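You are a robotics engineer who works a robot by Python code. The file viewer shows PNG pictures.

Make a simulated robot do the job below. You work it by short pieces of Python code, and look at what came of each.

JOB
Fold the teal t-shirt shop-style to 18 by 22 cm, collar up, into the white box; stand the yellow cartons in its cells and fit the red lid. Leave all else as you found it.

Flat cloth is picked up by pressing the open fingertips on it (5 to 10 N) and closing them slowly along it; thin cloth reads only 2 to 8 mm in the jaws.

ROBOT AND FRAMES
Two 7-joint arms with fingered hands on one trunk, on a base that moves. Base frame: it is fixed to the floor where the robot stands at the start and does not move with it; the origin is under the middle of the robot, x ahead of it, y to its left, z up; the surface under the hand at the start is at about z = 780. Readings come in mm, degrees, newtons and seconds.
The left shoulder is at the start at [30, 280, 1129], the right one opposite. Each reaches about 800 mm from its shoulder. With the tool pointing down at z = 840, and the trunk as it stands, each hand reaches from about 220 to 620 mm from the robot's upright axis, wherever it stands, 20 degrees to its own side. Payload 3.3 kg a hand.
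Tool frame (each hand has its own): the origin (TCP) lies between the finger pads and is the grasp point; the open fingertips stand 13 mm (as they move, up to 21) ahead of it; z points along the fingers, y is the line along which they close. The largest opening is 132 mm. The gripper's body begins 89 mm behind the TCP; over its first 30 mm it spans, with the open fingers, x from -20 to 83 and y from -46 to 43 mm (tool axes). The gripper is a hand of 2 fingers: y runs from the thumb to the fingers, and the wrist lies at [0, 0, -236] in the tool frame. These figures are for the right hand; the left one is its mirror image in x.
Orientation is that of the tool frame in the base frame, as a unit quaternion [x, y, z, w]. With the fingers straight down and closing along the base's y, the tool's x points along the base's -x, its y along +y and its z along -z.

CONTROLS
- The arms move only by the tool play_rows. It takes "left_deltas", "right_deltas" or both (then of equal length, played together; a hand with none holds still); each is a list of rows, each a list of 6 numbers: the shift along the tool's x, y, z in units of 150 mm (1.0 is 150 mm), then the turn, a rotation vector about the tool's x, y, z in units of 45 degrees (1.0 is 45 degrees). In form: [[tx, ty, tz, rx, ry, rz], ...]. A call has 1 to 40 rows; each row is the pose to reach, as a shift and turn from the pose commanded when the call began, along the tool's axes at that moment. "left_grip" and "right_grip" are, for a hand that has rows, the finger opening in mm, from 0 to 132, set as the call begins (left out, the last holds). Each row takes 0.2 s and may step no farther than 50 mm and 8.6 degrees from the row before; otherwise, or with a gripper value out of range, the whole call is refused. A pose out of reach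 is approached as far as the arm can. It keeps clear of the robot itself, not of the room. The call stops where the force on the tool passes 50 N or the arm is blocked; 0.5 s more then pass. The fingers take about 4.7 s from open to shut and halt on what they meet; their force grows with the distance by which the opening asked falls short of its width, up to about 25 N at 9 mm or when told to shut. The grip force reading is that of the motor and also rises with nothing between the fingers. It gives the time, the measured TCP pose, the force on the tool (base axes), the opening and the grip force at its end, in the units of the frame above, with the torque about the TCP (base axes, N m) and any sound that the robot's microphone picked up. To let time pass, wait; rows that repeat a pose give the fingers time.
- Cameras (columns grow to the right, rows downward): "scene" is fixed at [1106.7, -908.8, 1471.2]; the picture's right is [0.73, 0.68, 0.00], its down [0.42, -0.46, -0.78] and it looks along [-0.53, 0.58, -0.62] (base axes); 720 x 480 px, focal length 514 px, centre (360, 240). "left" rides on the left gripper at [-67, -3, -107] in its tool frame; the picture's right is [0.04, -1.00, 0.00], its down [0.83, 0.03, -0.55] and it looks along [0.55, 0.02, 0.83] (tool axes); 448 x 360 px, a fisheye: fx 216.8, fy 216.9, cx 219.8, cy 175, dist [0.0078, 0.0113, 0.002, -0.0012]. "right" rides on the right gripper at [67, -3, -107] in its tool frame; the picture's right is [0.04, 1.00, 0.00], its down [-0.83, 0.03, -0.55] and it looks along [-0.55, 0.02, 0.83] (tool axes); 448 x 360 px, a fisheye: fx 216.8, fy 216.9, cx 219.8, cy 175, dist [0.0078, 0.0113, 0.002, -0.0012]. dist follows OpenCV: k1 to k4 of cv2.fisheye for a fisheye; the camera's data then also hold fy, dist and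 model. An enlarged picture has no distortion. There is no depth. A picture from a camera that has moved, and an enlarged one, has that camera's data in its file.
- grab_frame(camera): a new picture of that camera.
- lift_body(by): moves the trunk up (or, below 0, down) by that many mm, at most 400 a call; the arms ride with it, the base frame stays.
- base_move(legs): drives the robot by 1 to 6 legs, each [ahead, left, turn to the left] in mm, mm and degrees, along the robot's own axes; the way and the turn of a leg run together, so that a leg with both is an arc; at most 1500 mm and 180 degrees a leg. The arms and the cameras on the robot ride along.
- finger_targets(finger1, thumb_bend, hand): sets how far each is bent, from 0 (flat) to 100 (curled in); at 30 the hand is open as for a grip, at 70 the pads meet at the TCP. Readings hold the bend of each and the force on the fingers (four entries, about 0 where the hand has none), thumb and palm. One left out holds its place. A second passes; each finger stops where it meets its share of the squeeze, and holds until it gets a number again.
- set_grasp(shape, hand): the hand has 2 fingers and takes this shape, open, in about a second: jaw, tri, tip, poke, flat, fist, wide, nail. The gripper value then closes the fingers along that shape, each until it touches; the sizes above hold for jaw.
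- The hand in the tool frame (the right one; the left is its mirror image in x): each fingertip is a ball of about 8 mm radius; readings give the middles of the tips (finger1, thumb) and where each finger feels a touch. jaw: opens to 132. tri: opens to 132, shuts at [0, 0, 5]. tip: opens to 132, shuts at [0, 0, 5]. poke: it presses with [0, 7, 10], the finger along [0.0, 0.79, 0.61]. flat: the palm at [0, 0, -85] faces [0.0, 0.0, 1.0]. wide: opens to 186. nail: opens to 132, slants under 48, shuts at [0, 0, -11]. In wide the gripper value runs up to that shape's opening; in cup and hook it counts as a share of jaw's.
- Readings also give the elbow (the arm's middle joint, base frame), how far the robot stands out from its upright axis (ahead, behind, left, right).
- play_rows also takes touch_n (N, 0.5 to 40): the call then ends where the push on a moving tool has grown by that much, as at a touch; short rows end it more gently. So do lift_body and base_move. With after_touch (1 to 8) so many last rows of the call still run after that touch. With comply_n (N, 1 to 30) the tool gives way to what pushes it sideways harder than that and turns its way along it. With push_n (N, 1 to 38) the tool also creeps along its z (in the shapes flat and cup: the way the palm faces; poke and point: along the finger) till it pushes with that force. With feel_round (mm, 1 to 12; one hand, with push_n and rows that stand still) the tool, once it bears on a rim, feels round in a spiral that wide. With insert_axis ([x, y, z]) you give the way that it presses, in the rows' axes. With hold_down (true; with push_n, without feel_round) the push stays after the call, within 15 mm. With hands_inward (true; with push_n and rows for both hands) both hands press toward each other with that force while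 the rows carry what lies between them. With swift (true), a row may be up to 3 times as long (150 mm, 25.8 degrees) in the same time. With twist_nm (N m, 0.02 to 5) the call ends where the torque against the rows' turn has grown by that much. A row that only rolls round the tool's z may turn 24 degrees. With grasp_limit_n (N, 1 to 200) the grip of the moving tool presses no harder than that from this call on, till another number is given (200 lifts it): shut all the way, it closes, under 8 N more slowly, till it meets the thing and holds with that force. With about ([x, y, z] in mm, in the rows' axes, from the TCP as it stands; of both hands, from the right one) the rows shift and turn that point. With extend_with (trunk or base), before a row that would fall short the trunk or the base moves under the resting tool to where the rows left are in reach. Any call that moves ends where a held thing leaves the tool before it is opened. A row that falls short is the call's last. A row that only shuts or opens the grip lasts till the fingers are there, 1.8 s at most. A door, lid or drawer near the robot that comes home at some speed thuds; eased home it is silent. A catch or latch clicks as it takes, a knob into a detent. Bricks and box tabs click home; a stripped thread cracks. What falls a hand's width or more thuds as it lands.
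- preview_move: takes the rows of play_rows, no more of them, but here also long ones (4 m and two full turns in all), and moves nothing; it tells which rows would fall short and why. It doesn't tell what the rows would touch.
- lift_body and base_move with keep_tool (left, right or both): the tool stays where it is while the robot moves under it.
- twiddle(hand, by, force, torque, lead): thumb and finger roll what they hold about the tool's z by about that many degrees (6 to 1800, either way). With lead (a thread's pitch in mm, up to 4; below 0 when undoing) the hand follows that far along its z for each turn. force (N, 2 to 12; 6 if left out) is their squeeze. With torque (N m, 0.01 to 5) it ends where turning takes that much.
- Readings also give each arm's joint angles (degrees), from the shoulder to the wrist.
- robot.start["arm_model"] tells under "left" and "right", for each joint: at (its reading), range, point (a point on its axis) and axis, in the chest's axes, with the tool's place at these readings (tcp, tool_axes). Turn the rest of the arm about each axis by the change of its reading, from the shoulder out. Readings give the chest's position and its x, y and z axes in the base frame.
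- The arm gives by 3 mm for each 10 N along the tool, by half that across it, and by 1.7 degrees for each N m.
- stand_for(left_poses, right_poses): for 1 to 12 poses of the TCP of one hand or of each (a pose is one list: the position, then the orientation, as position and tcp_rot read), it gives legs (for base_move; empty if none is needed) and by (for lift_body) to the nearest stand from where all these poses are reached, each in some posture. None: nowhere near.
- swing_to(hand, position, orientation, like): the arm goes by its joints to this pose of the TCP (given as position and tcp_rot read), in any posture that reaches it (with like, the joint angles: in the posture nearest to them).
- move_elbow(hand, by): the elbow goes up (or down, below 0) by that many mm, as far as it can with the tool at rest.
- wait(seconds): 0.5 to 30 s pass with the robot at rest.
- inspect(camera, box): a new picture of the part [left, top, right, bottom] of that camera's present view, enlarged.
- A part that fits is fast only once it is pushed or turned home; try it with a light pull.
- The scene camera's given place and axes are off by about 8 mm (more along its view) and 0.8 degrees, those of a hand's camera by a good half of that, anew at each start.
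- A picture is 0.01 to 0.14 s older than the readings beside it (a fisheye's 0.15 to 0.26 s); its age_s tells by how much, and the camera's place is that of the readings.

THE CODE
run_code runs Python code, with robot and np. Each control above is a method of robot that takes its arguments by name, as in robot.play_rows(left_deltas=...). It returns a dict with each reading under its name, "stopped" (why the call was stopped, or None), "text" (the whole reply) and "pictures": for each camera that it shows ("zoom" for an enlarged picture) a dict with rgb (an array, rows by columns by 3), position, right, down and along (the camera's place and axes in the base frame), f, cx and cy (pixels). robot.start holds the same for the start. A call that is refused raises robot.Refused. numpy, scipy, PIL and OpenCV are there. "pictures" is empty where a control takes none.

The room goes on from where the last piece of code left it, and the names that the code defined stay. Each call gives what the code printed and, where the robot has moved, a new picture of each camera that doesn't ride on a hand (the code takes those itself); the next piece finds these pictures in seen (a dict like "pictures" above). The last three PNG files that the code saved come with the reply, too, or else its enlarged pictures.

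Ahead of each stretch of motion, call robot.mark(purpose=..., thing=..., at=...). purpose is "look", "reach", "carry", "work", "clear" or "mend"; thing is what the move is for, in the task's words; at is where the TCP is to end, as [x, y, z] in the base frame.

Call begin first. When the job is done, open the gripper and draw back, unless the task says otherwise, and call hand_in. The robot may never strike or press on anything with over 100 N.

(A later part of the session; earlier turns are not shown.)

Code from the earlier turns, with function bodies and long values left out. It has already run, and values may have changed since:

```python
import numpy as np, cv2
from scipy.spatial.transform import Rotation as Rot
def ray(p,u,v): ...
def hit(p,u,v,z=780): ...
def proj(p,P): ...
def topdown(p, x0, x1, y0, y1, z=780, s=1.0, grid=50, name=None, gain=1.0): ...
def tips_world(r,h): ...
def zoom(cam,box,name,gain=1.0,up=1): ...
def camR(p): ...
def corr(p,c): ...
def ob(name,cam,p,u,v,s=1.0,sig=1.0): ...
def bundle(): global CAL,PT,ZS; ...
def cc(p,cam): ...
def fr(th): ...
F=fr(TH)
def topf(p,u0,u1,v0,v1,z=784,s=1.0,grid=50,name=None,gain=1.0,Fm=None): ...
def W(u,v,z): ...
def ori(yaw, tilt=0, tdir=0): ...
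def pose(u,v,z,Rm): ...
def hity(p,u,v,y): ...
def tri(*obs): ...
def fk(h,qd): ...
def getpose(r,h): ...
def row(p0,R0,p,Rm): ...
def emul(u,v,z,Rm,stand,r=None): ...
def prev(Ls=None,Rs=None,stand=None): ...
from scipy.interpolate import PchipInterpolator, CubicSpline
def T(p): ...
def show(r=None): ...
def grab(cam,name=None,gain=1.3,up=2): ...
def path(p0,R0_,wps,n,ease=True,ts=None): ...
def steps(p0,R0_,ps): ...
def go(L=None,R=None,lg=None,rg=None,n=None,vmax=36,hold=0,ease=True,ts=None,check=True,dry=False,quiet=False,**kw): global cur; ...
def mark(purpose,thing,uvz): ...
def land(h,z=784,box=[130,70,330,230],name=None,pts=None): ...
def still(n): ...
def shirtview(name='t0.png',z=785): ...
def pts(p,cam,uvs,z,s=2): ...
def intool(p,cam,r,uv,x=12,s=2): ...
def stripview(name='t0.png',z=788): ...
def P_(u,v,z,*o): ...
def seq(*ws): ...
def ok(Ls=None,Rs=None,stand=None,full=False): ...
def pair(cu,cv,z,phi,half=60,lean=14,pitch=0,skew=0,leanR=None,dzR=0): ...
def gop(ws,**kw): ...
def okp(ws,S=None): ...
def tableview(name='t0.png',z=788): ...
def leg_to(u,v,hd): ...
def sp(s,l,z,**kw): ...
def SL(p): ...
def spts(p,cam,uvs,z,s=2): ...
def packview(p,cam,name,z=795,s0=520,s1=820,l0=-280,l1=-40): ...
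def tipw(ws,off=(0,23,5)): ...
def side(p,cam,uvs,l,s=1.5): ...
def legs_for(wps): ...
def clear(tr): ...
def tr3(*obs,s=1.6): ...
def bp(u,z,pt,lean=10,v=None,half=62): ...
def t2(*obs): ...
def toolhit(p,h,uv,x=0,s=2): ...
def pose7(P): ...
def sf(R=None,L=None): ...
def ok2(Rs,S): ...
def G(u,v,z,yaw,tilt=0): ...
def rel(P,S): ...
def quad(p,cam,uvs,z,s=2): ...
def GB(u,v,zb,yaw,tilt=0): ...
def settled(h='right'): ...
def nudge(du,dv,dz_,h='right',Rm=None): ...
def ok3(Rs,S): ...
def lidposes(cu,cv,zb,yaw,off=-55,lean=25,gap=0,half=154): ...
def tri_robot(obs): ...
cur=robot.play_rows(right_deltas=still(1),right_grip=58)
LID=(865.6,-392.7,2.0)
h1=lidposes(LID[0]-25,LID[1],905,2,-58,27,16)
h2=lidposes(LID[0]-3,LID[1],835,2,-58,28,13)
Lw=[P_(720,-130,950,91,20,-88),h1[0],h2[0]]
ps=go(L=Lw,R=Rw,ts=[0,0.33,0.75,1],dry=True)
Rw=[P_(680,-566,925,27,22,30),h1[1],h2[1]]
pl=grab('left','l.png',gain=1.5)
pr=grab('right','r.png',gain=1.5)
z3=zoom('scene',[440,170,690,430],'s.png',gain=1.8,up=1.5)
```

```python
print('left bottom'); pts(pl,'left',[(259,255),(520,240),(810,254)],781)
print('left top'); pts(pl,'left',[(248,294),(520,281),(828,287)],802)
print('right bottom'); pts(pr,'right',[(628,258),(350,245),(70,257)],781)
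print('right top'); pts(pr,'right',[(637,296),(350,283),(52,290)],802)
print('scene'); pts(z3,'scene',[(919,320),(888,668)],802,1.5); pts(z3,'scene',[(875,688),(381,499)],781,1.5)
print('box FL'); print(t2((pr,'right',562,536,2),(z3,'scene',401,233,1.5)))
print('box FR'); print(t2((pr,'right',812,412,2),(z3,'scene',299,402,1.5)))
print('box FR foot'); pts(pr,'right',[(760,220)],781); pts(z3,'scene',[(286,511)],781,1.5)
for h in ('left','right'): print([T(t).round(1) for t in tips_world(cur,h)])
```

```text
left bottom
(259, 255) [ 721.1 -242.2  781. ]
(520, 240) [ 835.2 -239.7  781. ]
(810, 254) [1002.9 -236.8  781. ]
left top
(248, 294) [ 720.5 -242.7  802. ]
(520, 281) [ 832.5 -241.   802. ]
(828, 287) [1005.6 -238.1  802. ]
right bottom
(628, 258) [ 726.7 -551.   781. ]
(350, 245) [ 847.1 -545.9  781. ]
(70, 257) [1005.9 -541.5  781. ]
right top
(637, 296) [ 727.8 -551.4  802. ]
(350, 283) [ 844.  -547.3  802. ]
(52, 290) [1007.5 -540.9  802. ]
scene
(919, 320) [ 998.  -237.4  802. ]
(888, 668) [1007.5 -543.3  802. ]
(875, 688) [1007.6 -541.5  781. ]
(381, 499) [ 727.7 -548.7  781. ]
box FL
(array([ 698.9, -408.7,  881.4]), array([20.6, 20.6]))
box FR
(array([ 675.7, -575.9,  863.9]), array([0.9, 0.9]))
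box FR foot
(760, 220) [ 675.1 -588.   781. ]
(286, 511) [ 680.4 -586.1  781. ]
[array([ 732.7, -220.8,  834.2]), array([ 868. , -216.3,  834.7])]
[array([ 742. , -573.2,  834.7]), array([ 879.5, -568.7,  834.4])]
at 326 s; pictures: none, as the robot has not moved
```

```python
LID=(865.0,-393.4,1.8)
a=lidposes(*LID[:2],808,LID[2],-58,28,9); b=lidposes(*LID[:2],791.5,LID[2],-58,28,3.5)
gop([a,b],n=5)
for h in ('left','right'): print([T(t).round(1) for t in tips_world(cur,h)])
pl=grab('left','l.png',gain=1.5); pr=grab('right','r.png',gain=1.5)
```

```text
rows 5
t 328.3 stopped None
left uvz [ 801.5 -227.6  795.6] z [0.01, -0.48, -0.88] y [-1.0, -0.03, 0.0] F [-0.2  0.3  0.2] w 119.1 gf 0.1 tips [[-0.6, 66.8, 5.6], [-0.2, -68.6, 5.7]] ff [0.0, 0.0, 0.1, 0.0, 0.0, 0.0] q [91.4, -11.1, -129.7, 27.1, -36.1, 49.7, -22.3]
right uvz [ 812.9 -562.9  795.8] z [-0.02, 0.47, -0.88] y [-1.0, -0.03, 0.0] F [-0.5  0.6  0.1] w 119.4 gf 0.1 tips [[0.2, 68.5, 4.9], [0.2, -69.1, 5.2]] ff [0.0, 0.0, 0.0, 0.0, 0.0, 0.1] q [91.6, 21.1, -143.6, 23.7, -33.6, 72.4, -50.7]
base [ 266.2 -239.6] 1.42 chest [ 276.1 -241.9 1127.4]
   left joints allow a turn about the tool's z of [170.0, -140.0]
   right joints allow a turn about the tool's z of [220.0, -130.0]
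   stops so far 1
[array([ 734.8, -232. ,  790.6]), array([ 870.1, -227.8,  790.3])]
[array([ 744.4, -563. ,  791.5]), array([ 881.9, -558.5,  791. ])]
at 328 s; pictures: scene, l.png, r.png
```

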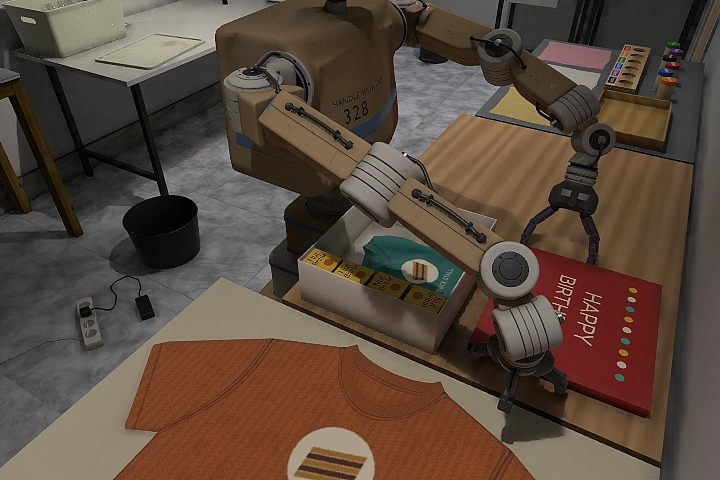

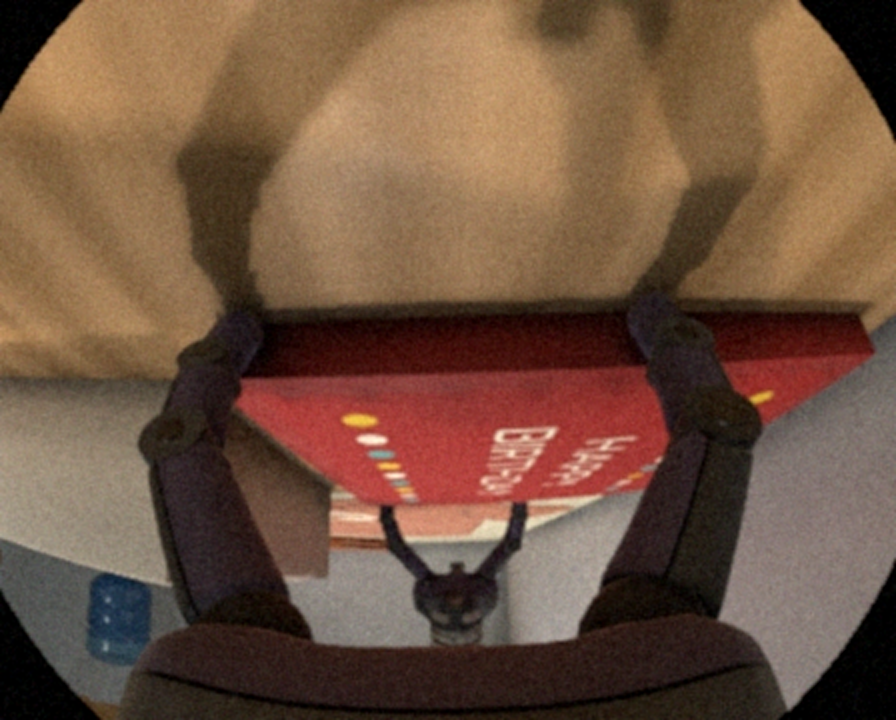

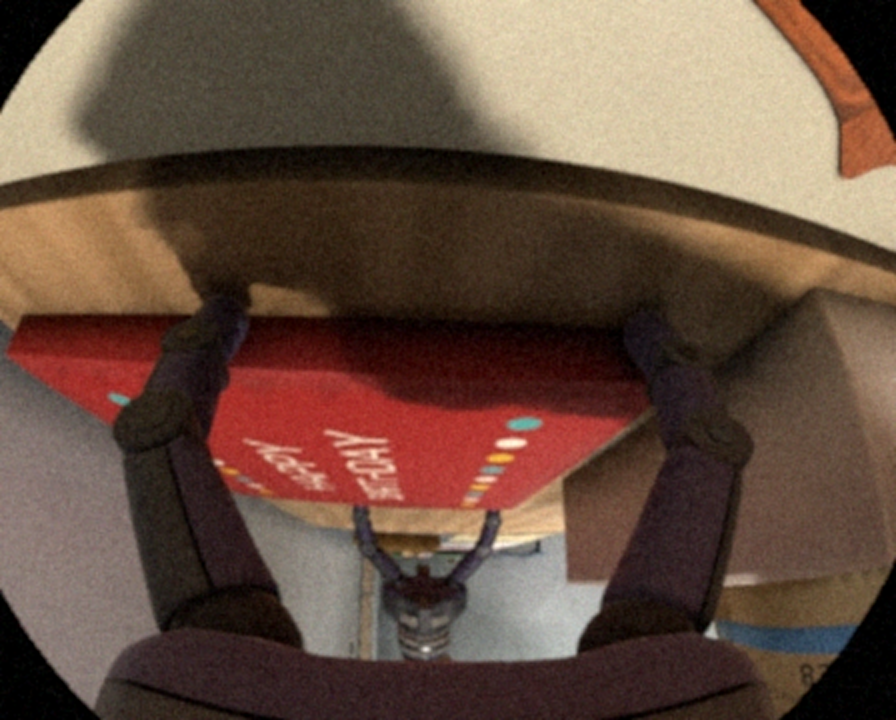

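```python
def mid_about():
    PL,_=getpose(cur,'left'); PR,RR=getpose(cur,'right'); return [float(x) for x in RR.T@((PL-PR)/2)]
mark('carry','red lid',(488,-388,875))
cur=robot.play_rows(left_deltas=still(6),right_deltas=still(6),push_n=10,hands_inward=True,about=mid_about()); show()
print(cur['text'][-900:])
for h in ('left','right'): print([T(t).round(1) for t in tips_world(cur,h)])
pl=grab('left','l.png',gain=1.5); pr=grab('right','r.png',gain=1.5)
```

```text
t 330.0 stopped None
left uvz [ 803.  -233.2  795.6] z [0.01, -0.47, -0.88] y [-1.0, -0.03, 0.0] F [-0.7  9.8 -0.5] w 119.4 gf 0.0 tips [[0.2, 68.9, 4.6], [-0.5, -67.9, 4.0]] ff [6.3, 0.0, 0.0, 0.0, 3.6, 0.0] q [90.6, -13.5, -133.0, 23.5, -34.0, 52.5, -19.9]
right uvz [ 812.7 -557.4  796.1] z [-0.01, 0.46, -0.89] y [-1.0, -0.03, 0.0] F [ 0.1 -9.5 -0.9] w 119.5 gf 0.0 tips [[0.2, 68.7, 5.0], [-0.6, -69.1, 3.9]] ff [6.2, 0.0, 0.1, 0.0, 3.8, 0.0] q [92.7, 21.2, -142.1, 26.2, -36.3, 69.8, -52.1]
base [ 266.2 -239.6] 1.42 chest [ 276.2 -242.  1127.4]
   left joints allow a turn about the tool's z of [170.0, -30.0]
   right joints allow a turn about the tool's z of [220.0, -130.0]
   stops so far 1
7, -0.19, -0.144]
right_contact_force: [2.4, -9.2, -0.9]
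right_mean force: [1.56, -6.51, -0.42]
right_ft_torque: [-0.12, -0.09, 0.14]
right_gripper_width: 119.5
right_finger_force: 0.0
right_shape: jaw
right_bend: [33.0, 34.0]
right_finger forces: [6.2, 0.0, 0.1, 0.0, 3.8, 0.0]
right_fingertips: [[0.2, 68.7, 5.0], [-0.6, -69.1, 3.9]]
right_touch: [[-5.0, 73.4, 12.1], [-5.2, -73.9, 12.0]]
right_joint angles: [92.7, 21.2, -142.1, 26.2, -36.3, 69.8, -52.1]
right_elbow: [704.0, -447.0, 1105.0]
left joints allow a turn about the tool's z of: [170.0, -30.0]
right joints allow a turn about the tool's z of: [220.0, -130.0]
trunk travel left (down, up): [-410.0, 351.0]
robot x, y, heading: [315.9, -168.8, 15.3]
stands out: [630.0, 310.0, 340.0, 500.0]
chest position: [326.2, -168.7, 1127.4]
chest axes: [[0.9633, 0.2631, -0.0535], [-0.2634, 0.9647, 0.0015], [0.052, 0.0127, 0.9986]]
stops so far: 1
[array([ 734.2, -237.7,  791.9]), array([ 870.9, -232.5,  791.6])]
[array([ 744. , -557.4,  791.6]), array([ 881.7, -552.9,  792.9])]
at 330 s; pictures: scene, l.png, r.png
```

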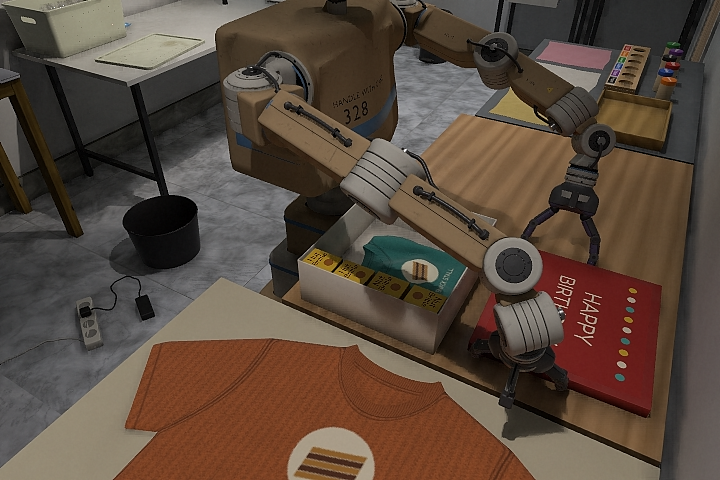

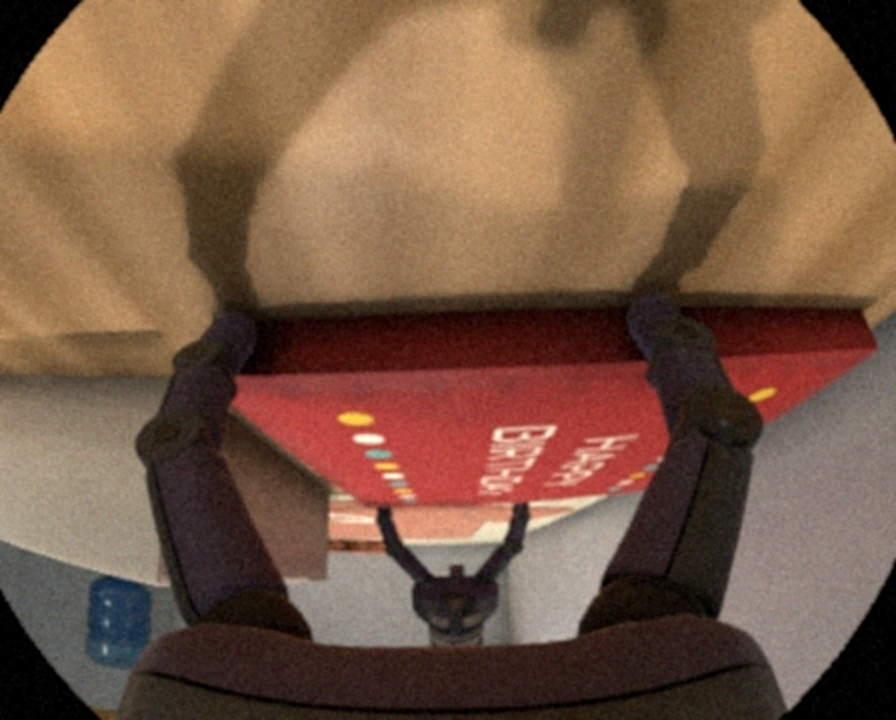

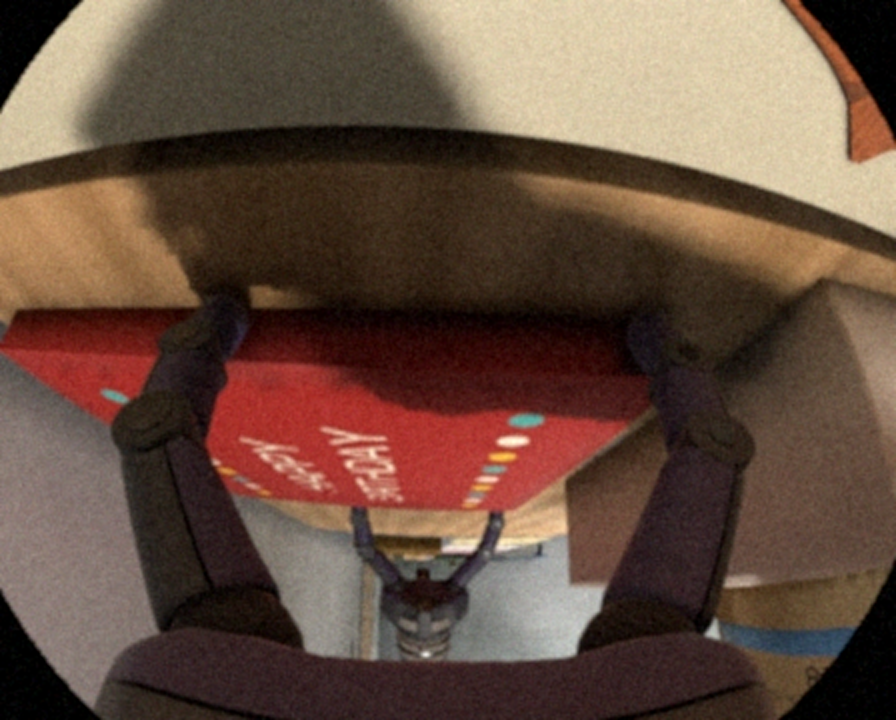

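```python
def lidmove(wps,n,push=15,ts=None,ease=True,pre=0,post=0,pivot=None,dry=False,**kw):
    """wps: (du,dv,dz,rot about u,v,z in deg) offsets of the pivot, table frame"""
    global cur
    Wp=np.array([[0]*6]+[list(w)+[0]*(6-len(w)) for w in wps],float)
    if ts is None:
        d=np.linalg.norm(np.diff(Wp[:,:3],axis=0),axis=1)+3*np.linalg.norm(np.diff(Wp[:,3:],axis=0),axis=1)+1e-3; ts=np.r_[0,np.cumsum(d)]/d.sum()
    s=np.arange(1,n+1)/n
    if ease: s=0.35*s+0.65*(0.5-0.5*np.cos(np.pi*s))
    X=PchipInterpolator(ts,Wp)(s); X=np.vstack([np.zeros((pre,6)),X,np.repeat(X[-1:],post,0)])
    PL,RL=getpose(cur,'left'); PR,RR=getpose(cur,'right'); C=(PL+PR)/2 if pivot is None else W(*pivot)
    args={}; prev={}
    for h,(P,Rm) in (('left',(PL,RL)),('right',(PR,RR))):
        args[h+'_deltas']=[[float(x) for x in np.r_[Rm.T@(F@x[:3])/150,Rm.T@(F@x[3:])/45]] for x in X]
        rr=[]
        for x in X:
            Q=Rot.from_rotvec(F@x[3:],degrees=True).as_matrix(); rr.append(row(P,Rm,C+F@x[:3]+Q@(P-C),Q@Rm))
        prev[h+'_deltas']=rr
    t=robot.preview_move(**prev)['text']
    if 'every row is in reach' not in t: print('NOT MOVED',t); raise RuntimeError('reach')
    if dry: print('ok'); return
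    cur=robot.play_rows(**args,push_n=push,hands_inward=True,about=[float(x) for x in RR.T@(C-PR)],**kw); show()
    print([l for l in cur['text'].split('\n') if 'sound' in l])
    for h in ('left','right'): print([T(t).round(1) for t in tips_world(cur,h)])
lidmove([(-2,0,15)],n=3,pre=2)
pl=grab('left','l.png',gain=1.5); pr=grab('right','r.png',gain=1.5)
z3=zoom('scene',[440,220,690,440],'s.png',gain=1.8,up=1.5)
```

```text
t 331.5 stopped None
left uvz [ 800.9 -233.6  809.7] z [0.01, -0.46, -0.89] y [-1.0, -0.03, 0.0] F [-1.4 15.  -0.7] w 119.5 gf 0.1 tips [[0.2, 68.9, 4.6], [0.4, -68.7, 4.2]] ff [9.7, 0.0, 0.0, 0.1, 4.9, 0.0] q [93.4, -12.1, -129.7, 27.5, -37.6, 50.3, -21.7]
right uvz [ 810.3 -556.6  811.2] z [-0.01, 0.46, -0.89] y [-1.0, -0.03, 0.0] F [  0.9 -14.   -0.7] w 119.2 gf 0.0 tips [[0.2, 68.7, 5.0], [-0.6, -69.1, 3.9]] ff [8.4, 0.0, 0.0, 0.0, 6.5, 0.1] q [96.2, 22.7, -140.7, 30.9, -40.7, 67.4, -54.3]
base [ 266.2 -239.6] 1.42 chest [ 276.2 -242.  1127.4]
   left joints allow a turn about the tool's z of [170.0, -40.0]
   right joints allow a turn about the tool's z of [230.0, -130.0]
   stops so far 1
[]
[array([ 732.1, -238. ,  805.9]), array([ 869.7, -233.9,  806. ])]
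[array([ 741.6, -556.4,  806.7]), array([ 879.4, -552.4,  808. ])]
at 332 s; pictures: scene, l.png, r.png, s.png
```

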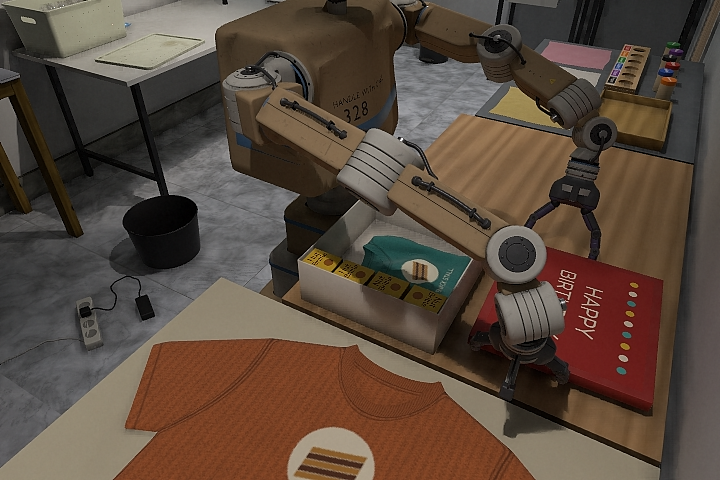

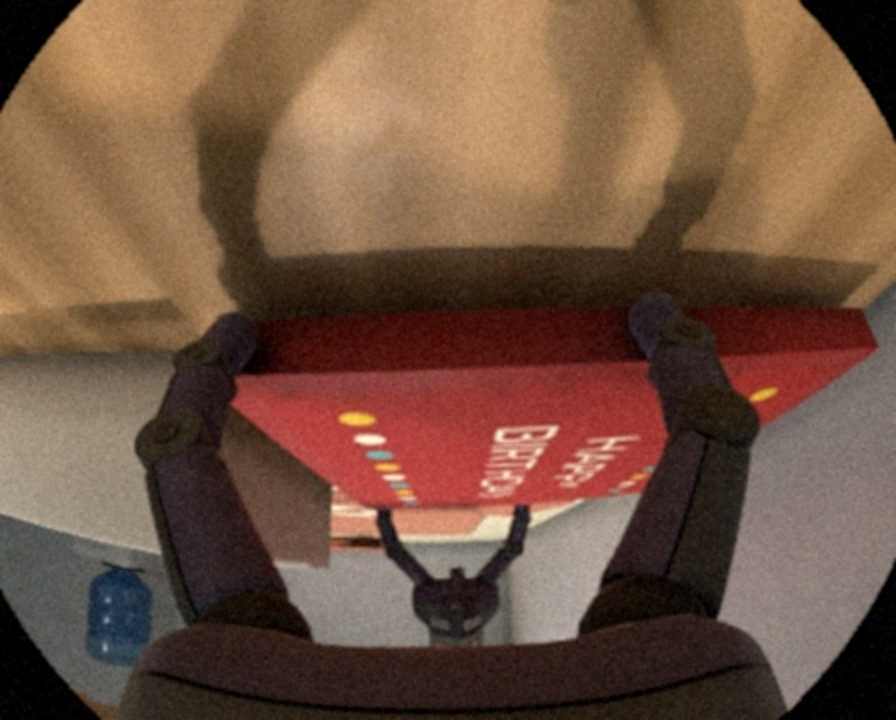

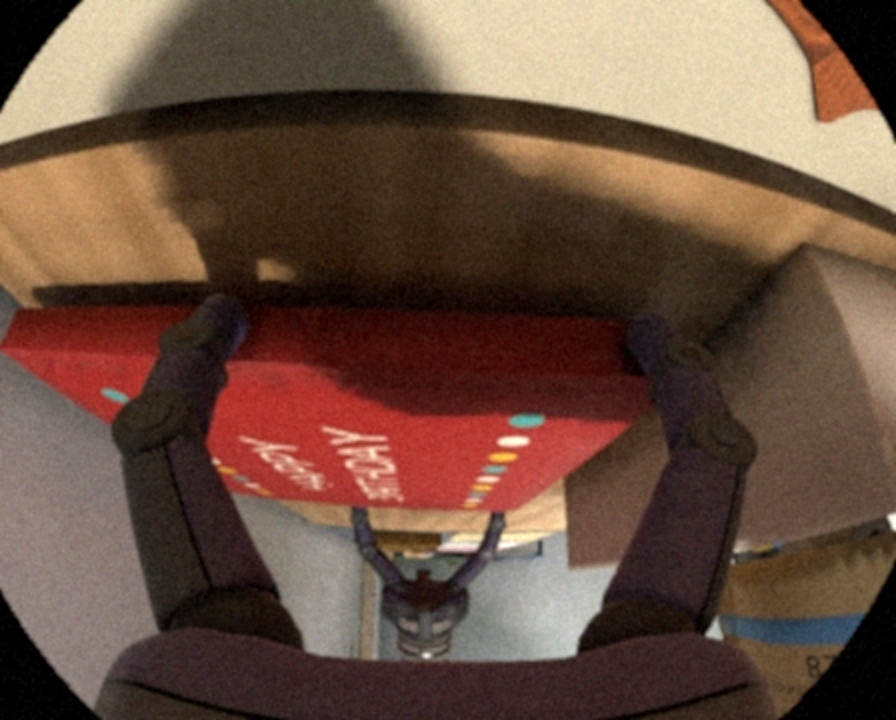

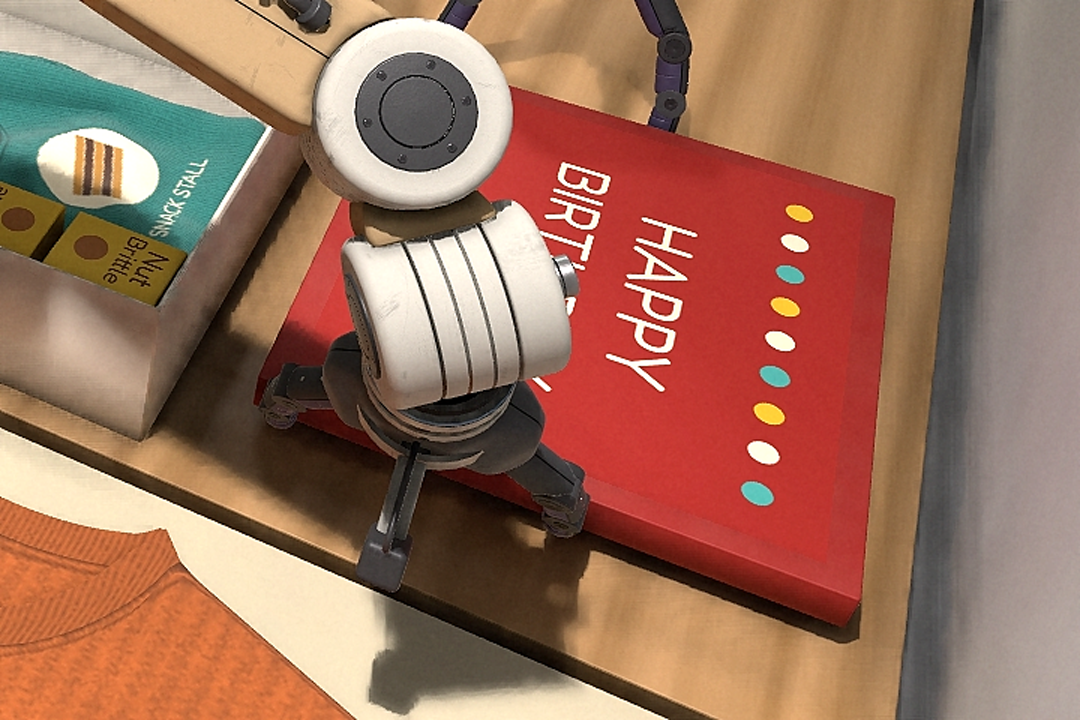

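```python
S6=(144,-242.6,1.42)
print(okp([lidposes(600,-388,910,0,-58,28,0),lidposes(545.6,-388,905,0,-58,28,0),lidposes(545.6,-388,868,0,-58,28,0),lidposes(545.6,-388,868,0,-58,28,12),lidposes(545.6,-388,905,0,-20,25,5),lidposes(545.6,-388,888,0,0,20,-32)],S6))
lidmove([(-6,0,60,0,0,-0.5),(-28,1,98,0,0,-1.0),(-100,4,104,0,0,-1.7),(-196,8,104,0,0,-2.2)],n=14,pivot=(863.5,-393.3,806),dry=True)
```

```text
ok
ok
at 332 s; pictures: scene
```

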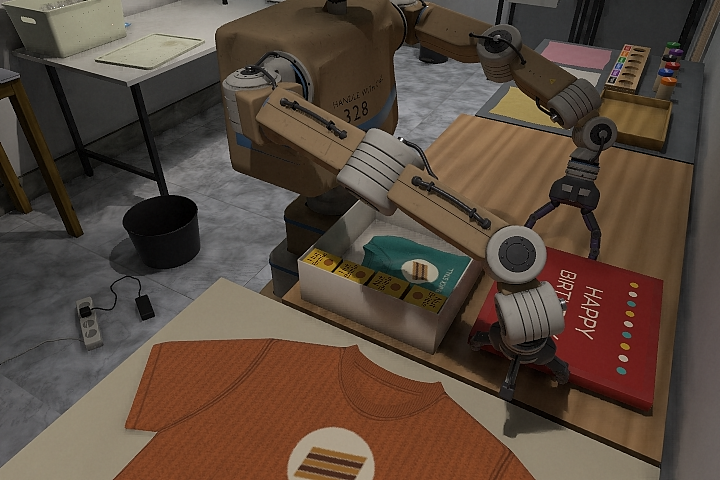

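```python
lidmove([(-6,0,60,0,0,-0.5),(-28,1,98,0,0,-1.0),(-100,4,104,0,0,-1.7),(-196,8,104,0,0,-2.2)],n=14,pivot=(863.5,-393.3,806))
ffl=cur['left_finger forces']; ffr=cur['right_finger forces']
pl=grab('left','l.png',gain=1.5); pr=grab('right','r.png',gain=1.5)
```

```text
t 334.9 stopped None
left uvz [ 607.6 -222.1  914.1] z [-0.01, -0.46, -0.89] y [-1.0, 0.01, 0.01] F [ 0.1 15.9 -0.5] w 119.4 gf 0.1 tips [[-0.4, 67.2, 4.9], [0.4, -68.7, 4.2]] ff [8.6, 0.0, 0.0, 0.0, 7.5, 0.0] q [107.5, 19.6, -95.2, 110.1, -56.8, 12.3, 4.8]
right uvz [ 605.5 -545.8  914.6] z [0.0, 0.46, -0.89] y [-1.0, 0.01, -0.0] F [ -0.6 -15.2  -0.7] w 121.2 gf 0.0 tips [[0.8, 67.5, 4.5], [0.7, -68.6, 4.5]] ff [8.7, 0.1, 0.1, 0.0, 7.3, 0.0] q [126.3, 70.3, -116.4, 116.4, -67.7, 30.0, -36.4]
base [ 266.2 -239.6] 1.42 chest [ 274.1 -242.1 1127.4]
   left joints allow a turn about the tool's z of [190.0, -170.0]
   right joints allow a turn about the tool's z of [210.0, -130.0]
   stops so far 1
[]
[array([ 540.3, -223.3,  909.9]), array([ 676.2, -225.1,  910.2])]
[array([ 538. , -543.7,  910.2]), array([ 674.1, -545. ,  910.3])]
at 335 s; pictures: scene, l.png, r.png
```

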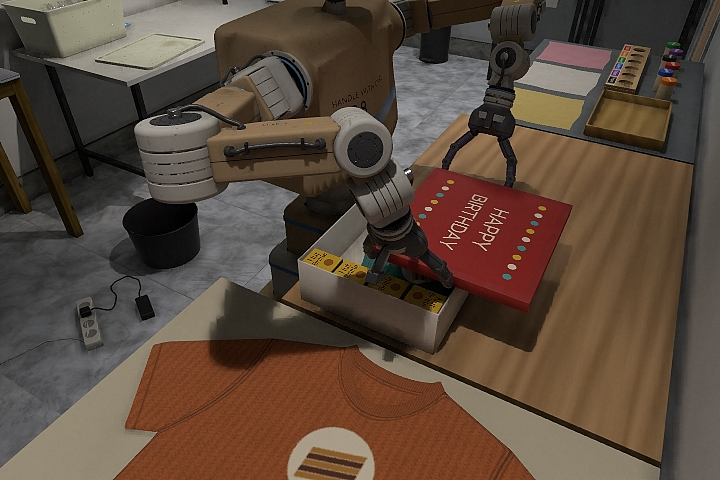

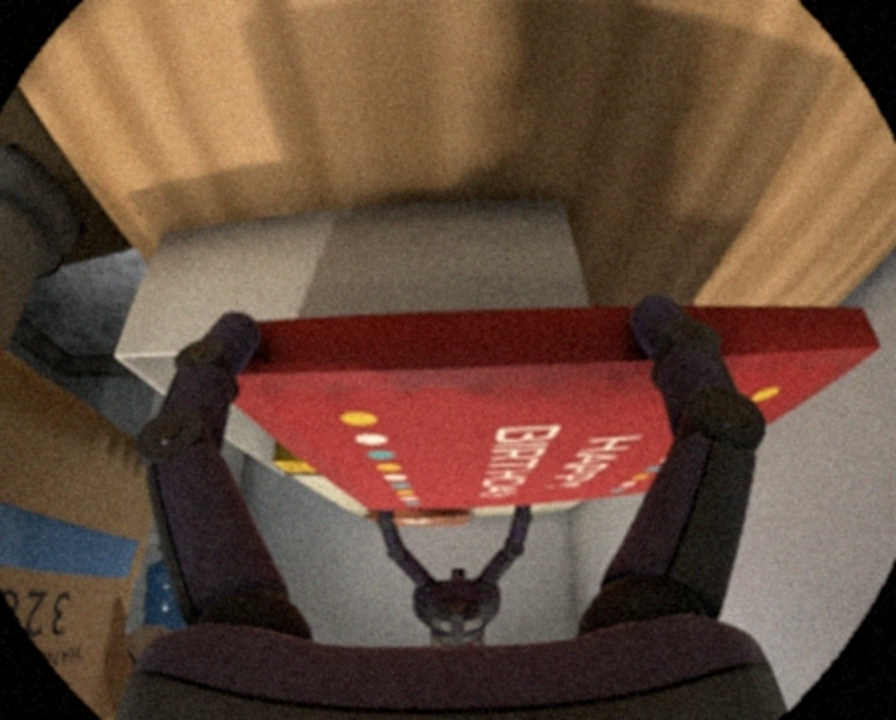

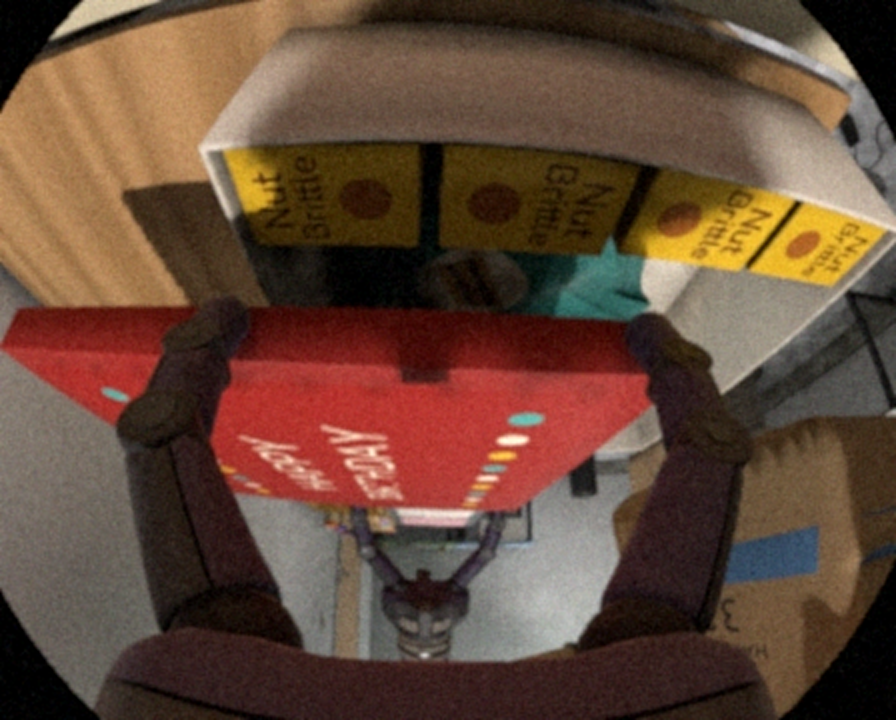

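```python
BC=(545.6,-438.3)
for S in ((146,-242.6,1.42),(146,-240,-3),(120,-270,0)):
    print(S,clear(np.array([S])),okp([lidposes(600,-420,910,0,-58,28,0),lidposes(*BC,905,0,-58,28,0),lidposes(*BC,868,0,-58,28,0),lidposes(*BC,868,0,-58,28,12),lidposes(*BC,905,0,-20,25,5),lidposes(*BC,888,0,0,22,-30)],S))
```

```text
(146, -242.6, 1.42) [np.float64(63.3), np.float64(159.8), np.float64(283.0)] ok
(146, -240, -3) [np.float64(49.0), np.float64(151.0), np.float64(300.9)] ok
(120, -270, 0) [np.float64(43.2), np.float64(129.0), np.float64(318.4)] ok
at 335 s; pictures: scene
```

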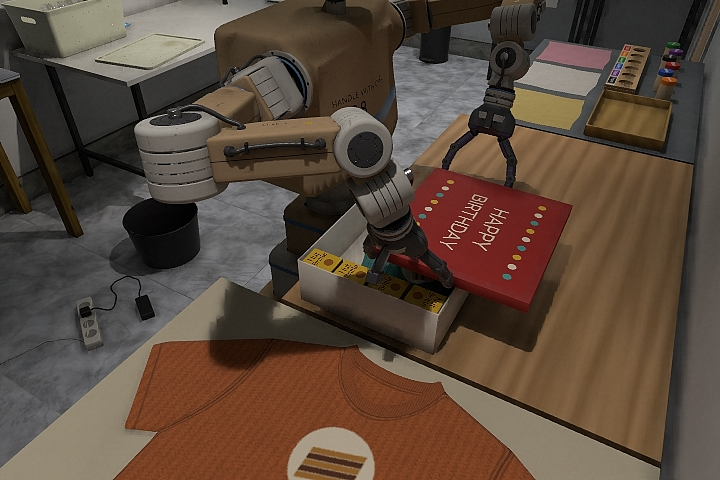

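```python
mark('carry','red lid',(488,-438,875))
cur=robot.base_move(legs=[[-119,0,0]]); show()
PL=T(getpose(cur,'left')[0]); PR=T(getpose(cur,'right')[0]); m=(PL+PR)/2
yaw=np.degrees(np.arctan2(-(PL[0]-PR[0]),PL[1]-PR[1])); cen=m[:2]+58*np.array([np.cos(np.radians(yaw)),np.sin(np.radians(yaw))]); print(m,yaw,cen)
assert min(cur['left_finger forces'][0],cur['left_finger forces'][4],cur['right_finger forces'][0],cur['right_finger forces'][4])>2
lidmove([((BC[0]-cen[0])*0.7,(BC[1]-cen[1])*0.7,-3),(BC[0]-cen[0],BC[1]-cen[1],-10)],n=6,post=1,pivot=(cen[0],cen[1],910))
pl=grab('left','l.png',gain=1.6); pr=grab('right','r.png',gain=1.6)
z3=zoom('scene',[280,150,520,370],'s.png',gain=1.9,up=1.6)
```

```text
t 339.1 stopped None
left uvz [ 488.7 -225.1  913.1] z [-0.01, -0.46, -0.89] y [-1.0, 0.01, 0.01] F [-0.  15.3 -0.3] w 119.8 gf 0.0 tips [[-0.4, 67.2, 4.9], [-0.1, -68.6, 4.5]] ff [8.0, 0.1, 0.0, 0.1, 7.2, 0.0] q [107.4, 19.6, -95.3, 110.2, -56.8, 12.1, 4.9]
right uvz [ 486.8 -548.7  915.3] z [0.0, 0.46, -0.89] y [-1.0, 0.01, 0.0] F [ -0.9 -14.6  -0.5] w 119.1 gf 0.1 tips [[0.8, 67.5, 4.5], [0.7, -68.6, 4.5]] ff [8.4, 0.0, 0.0, 0.0, 6.8, 0.1] q [126.3, 70.2, -116.3, 116.1, -67.9, 30.3, -36.5]
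base [ 144.3 -244.4] 1.32 chest [ 155.5 -244.8 1127.4]
   stops so far 1
[ 487.7 -386.9  914.2] -0.33122805530578914 [ 545.7 -387.2]
t 341.0 stopped None
left uvz [ 488.8 -275.7  904.9] z [-0.01, -0.46, -0.89] y [-1.0, 0.01, 0.01] F [-0.1 10.9 -0.4] w 116.7 gf 0.0 tips [[-0.3, 63.9, 5.8], [0.3, -65.3, 5.7]] ff [6.3, 0.0, 0.1, 0.0, 4.6, 0.0] q [105.8, 10.0, -95.2, 102.9, -56.2, 10.3, 6.5]
right uvz [ 486.7 -601.4  904.8] z [0.0, 0.47, -0.88] y [-1.0, 0.01, 0.0] F [ -0.4 -10.   -0.8] w 115.6 gf 0.0 tips [[0.4, 65.3, 5.8], [-0.1, -65.7, 4.1]] ff [6.2, 0.1, 0.1, 0.1, 4.8, 0.1] q [126.7, 74.7, -118.2, 108.0, -74.4, 32.0, -50.8]
base [ 144.3 -244.4] 1.32 chest [ 155.8 -245.4 1127.4]
   left joints allow a turn about the tool's z of [190.0, -170.0]
   right joints allow a turn about the tool's z of [220.0, -120.0]
   stops so far 1
[]
[array([ 424.9, -277.5,  900.1]), array([ 554.1, -279.3,  899.5])]
[array([ 421.4, -598.5,  899.5]), array([ 552.4, -599.9,  901.2])]
at 341 s; pictures: scene, l.png, r.png, s.png
```

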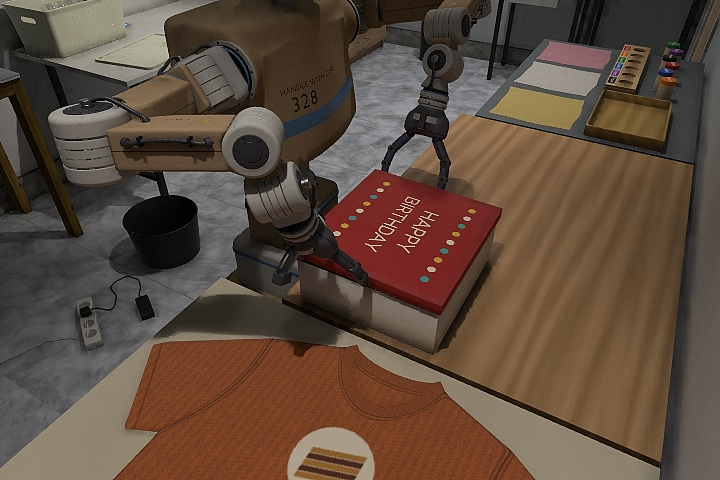

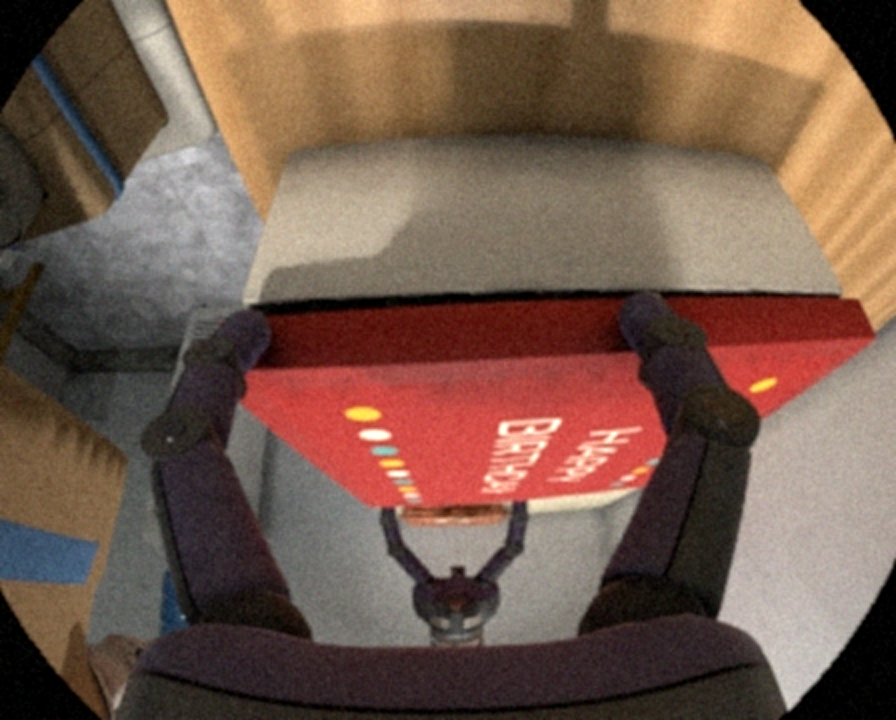

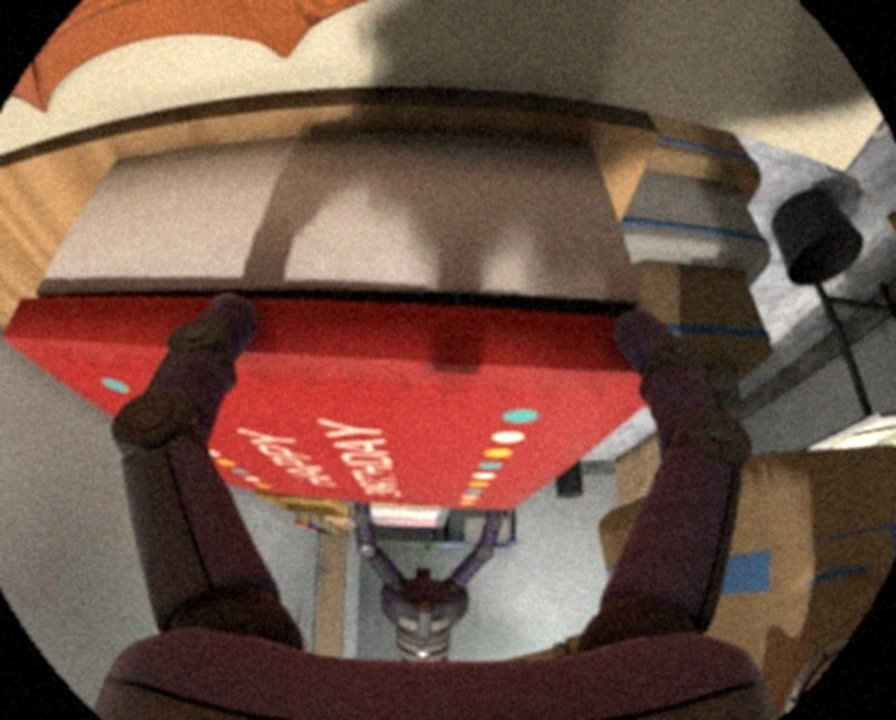

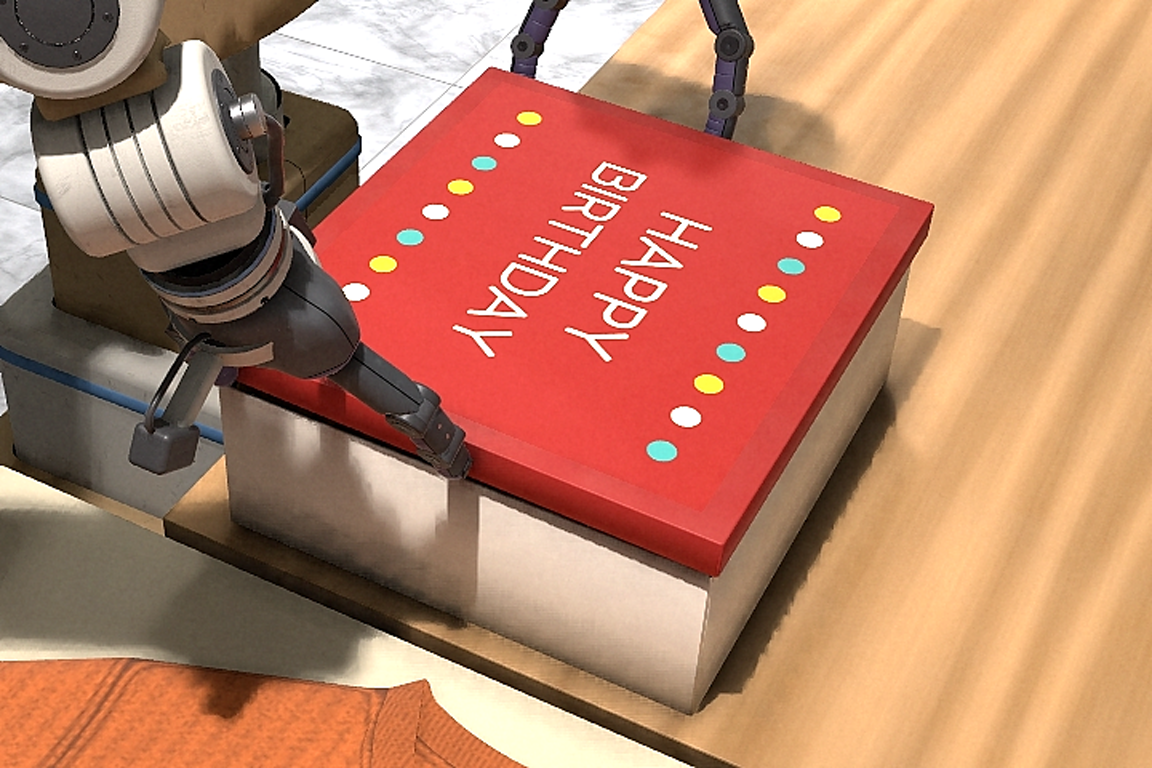

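```python
zl=zoom('left',[300,100,448,200],'l.png',gain=1.8,up=2)
zr=zoom('right',[0,100,148,200],'r.png',gain=1.8,up=2)
z3=zoom('scene',[400,280,480,360],'s.png',gain=2.2,up=1.6)
```

```text
at 341 s; pictures: l.png, r.png, s.png
```

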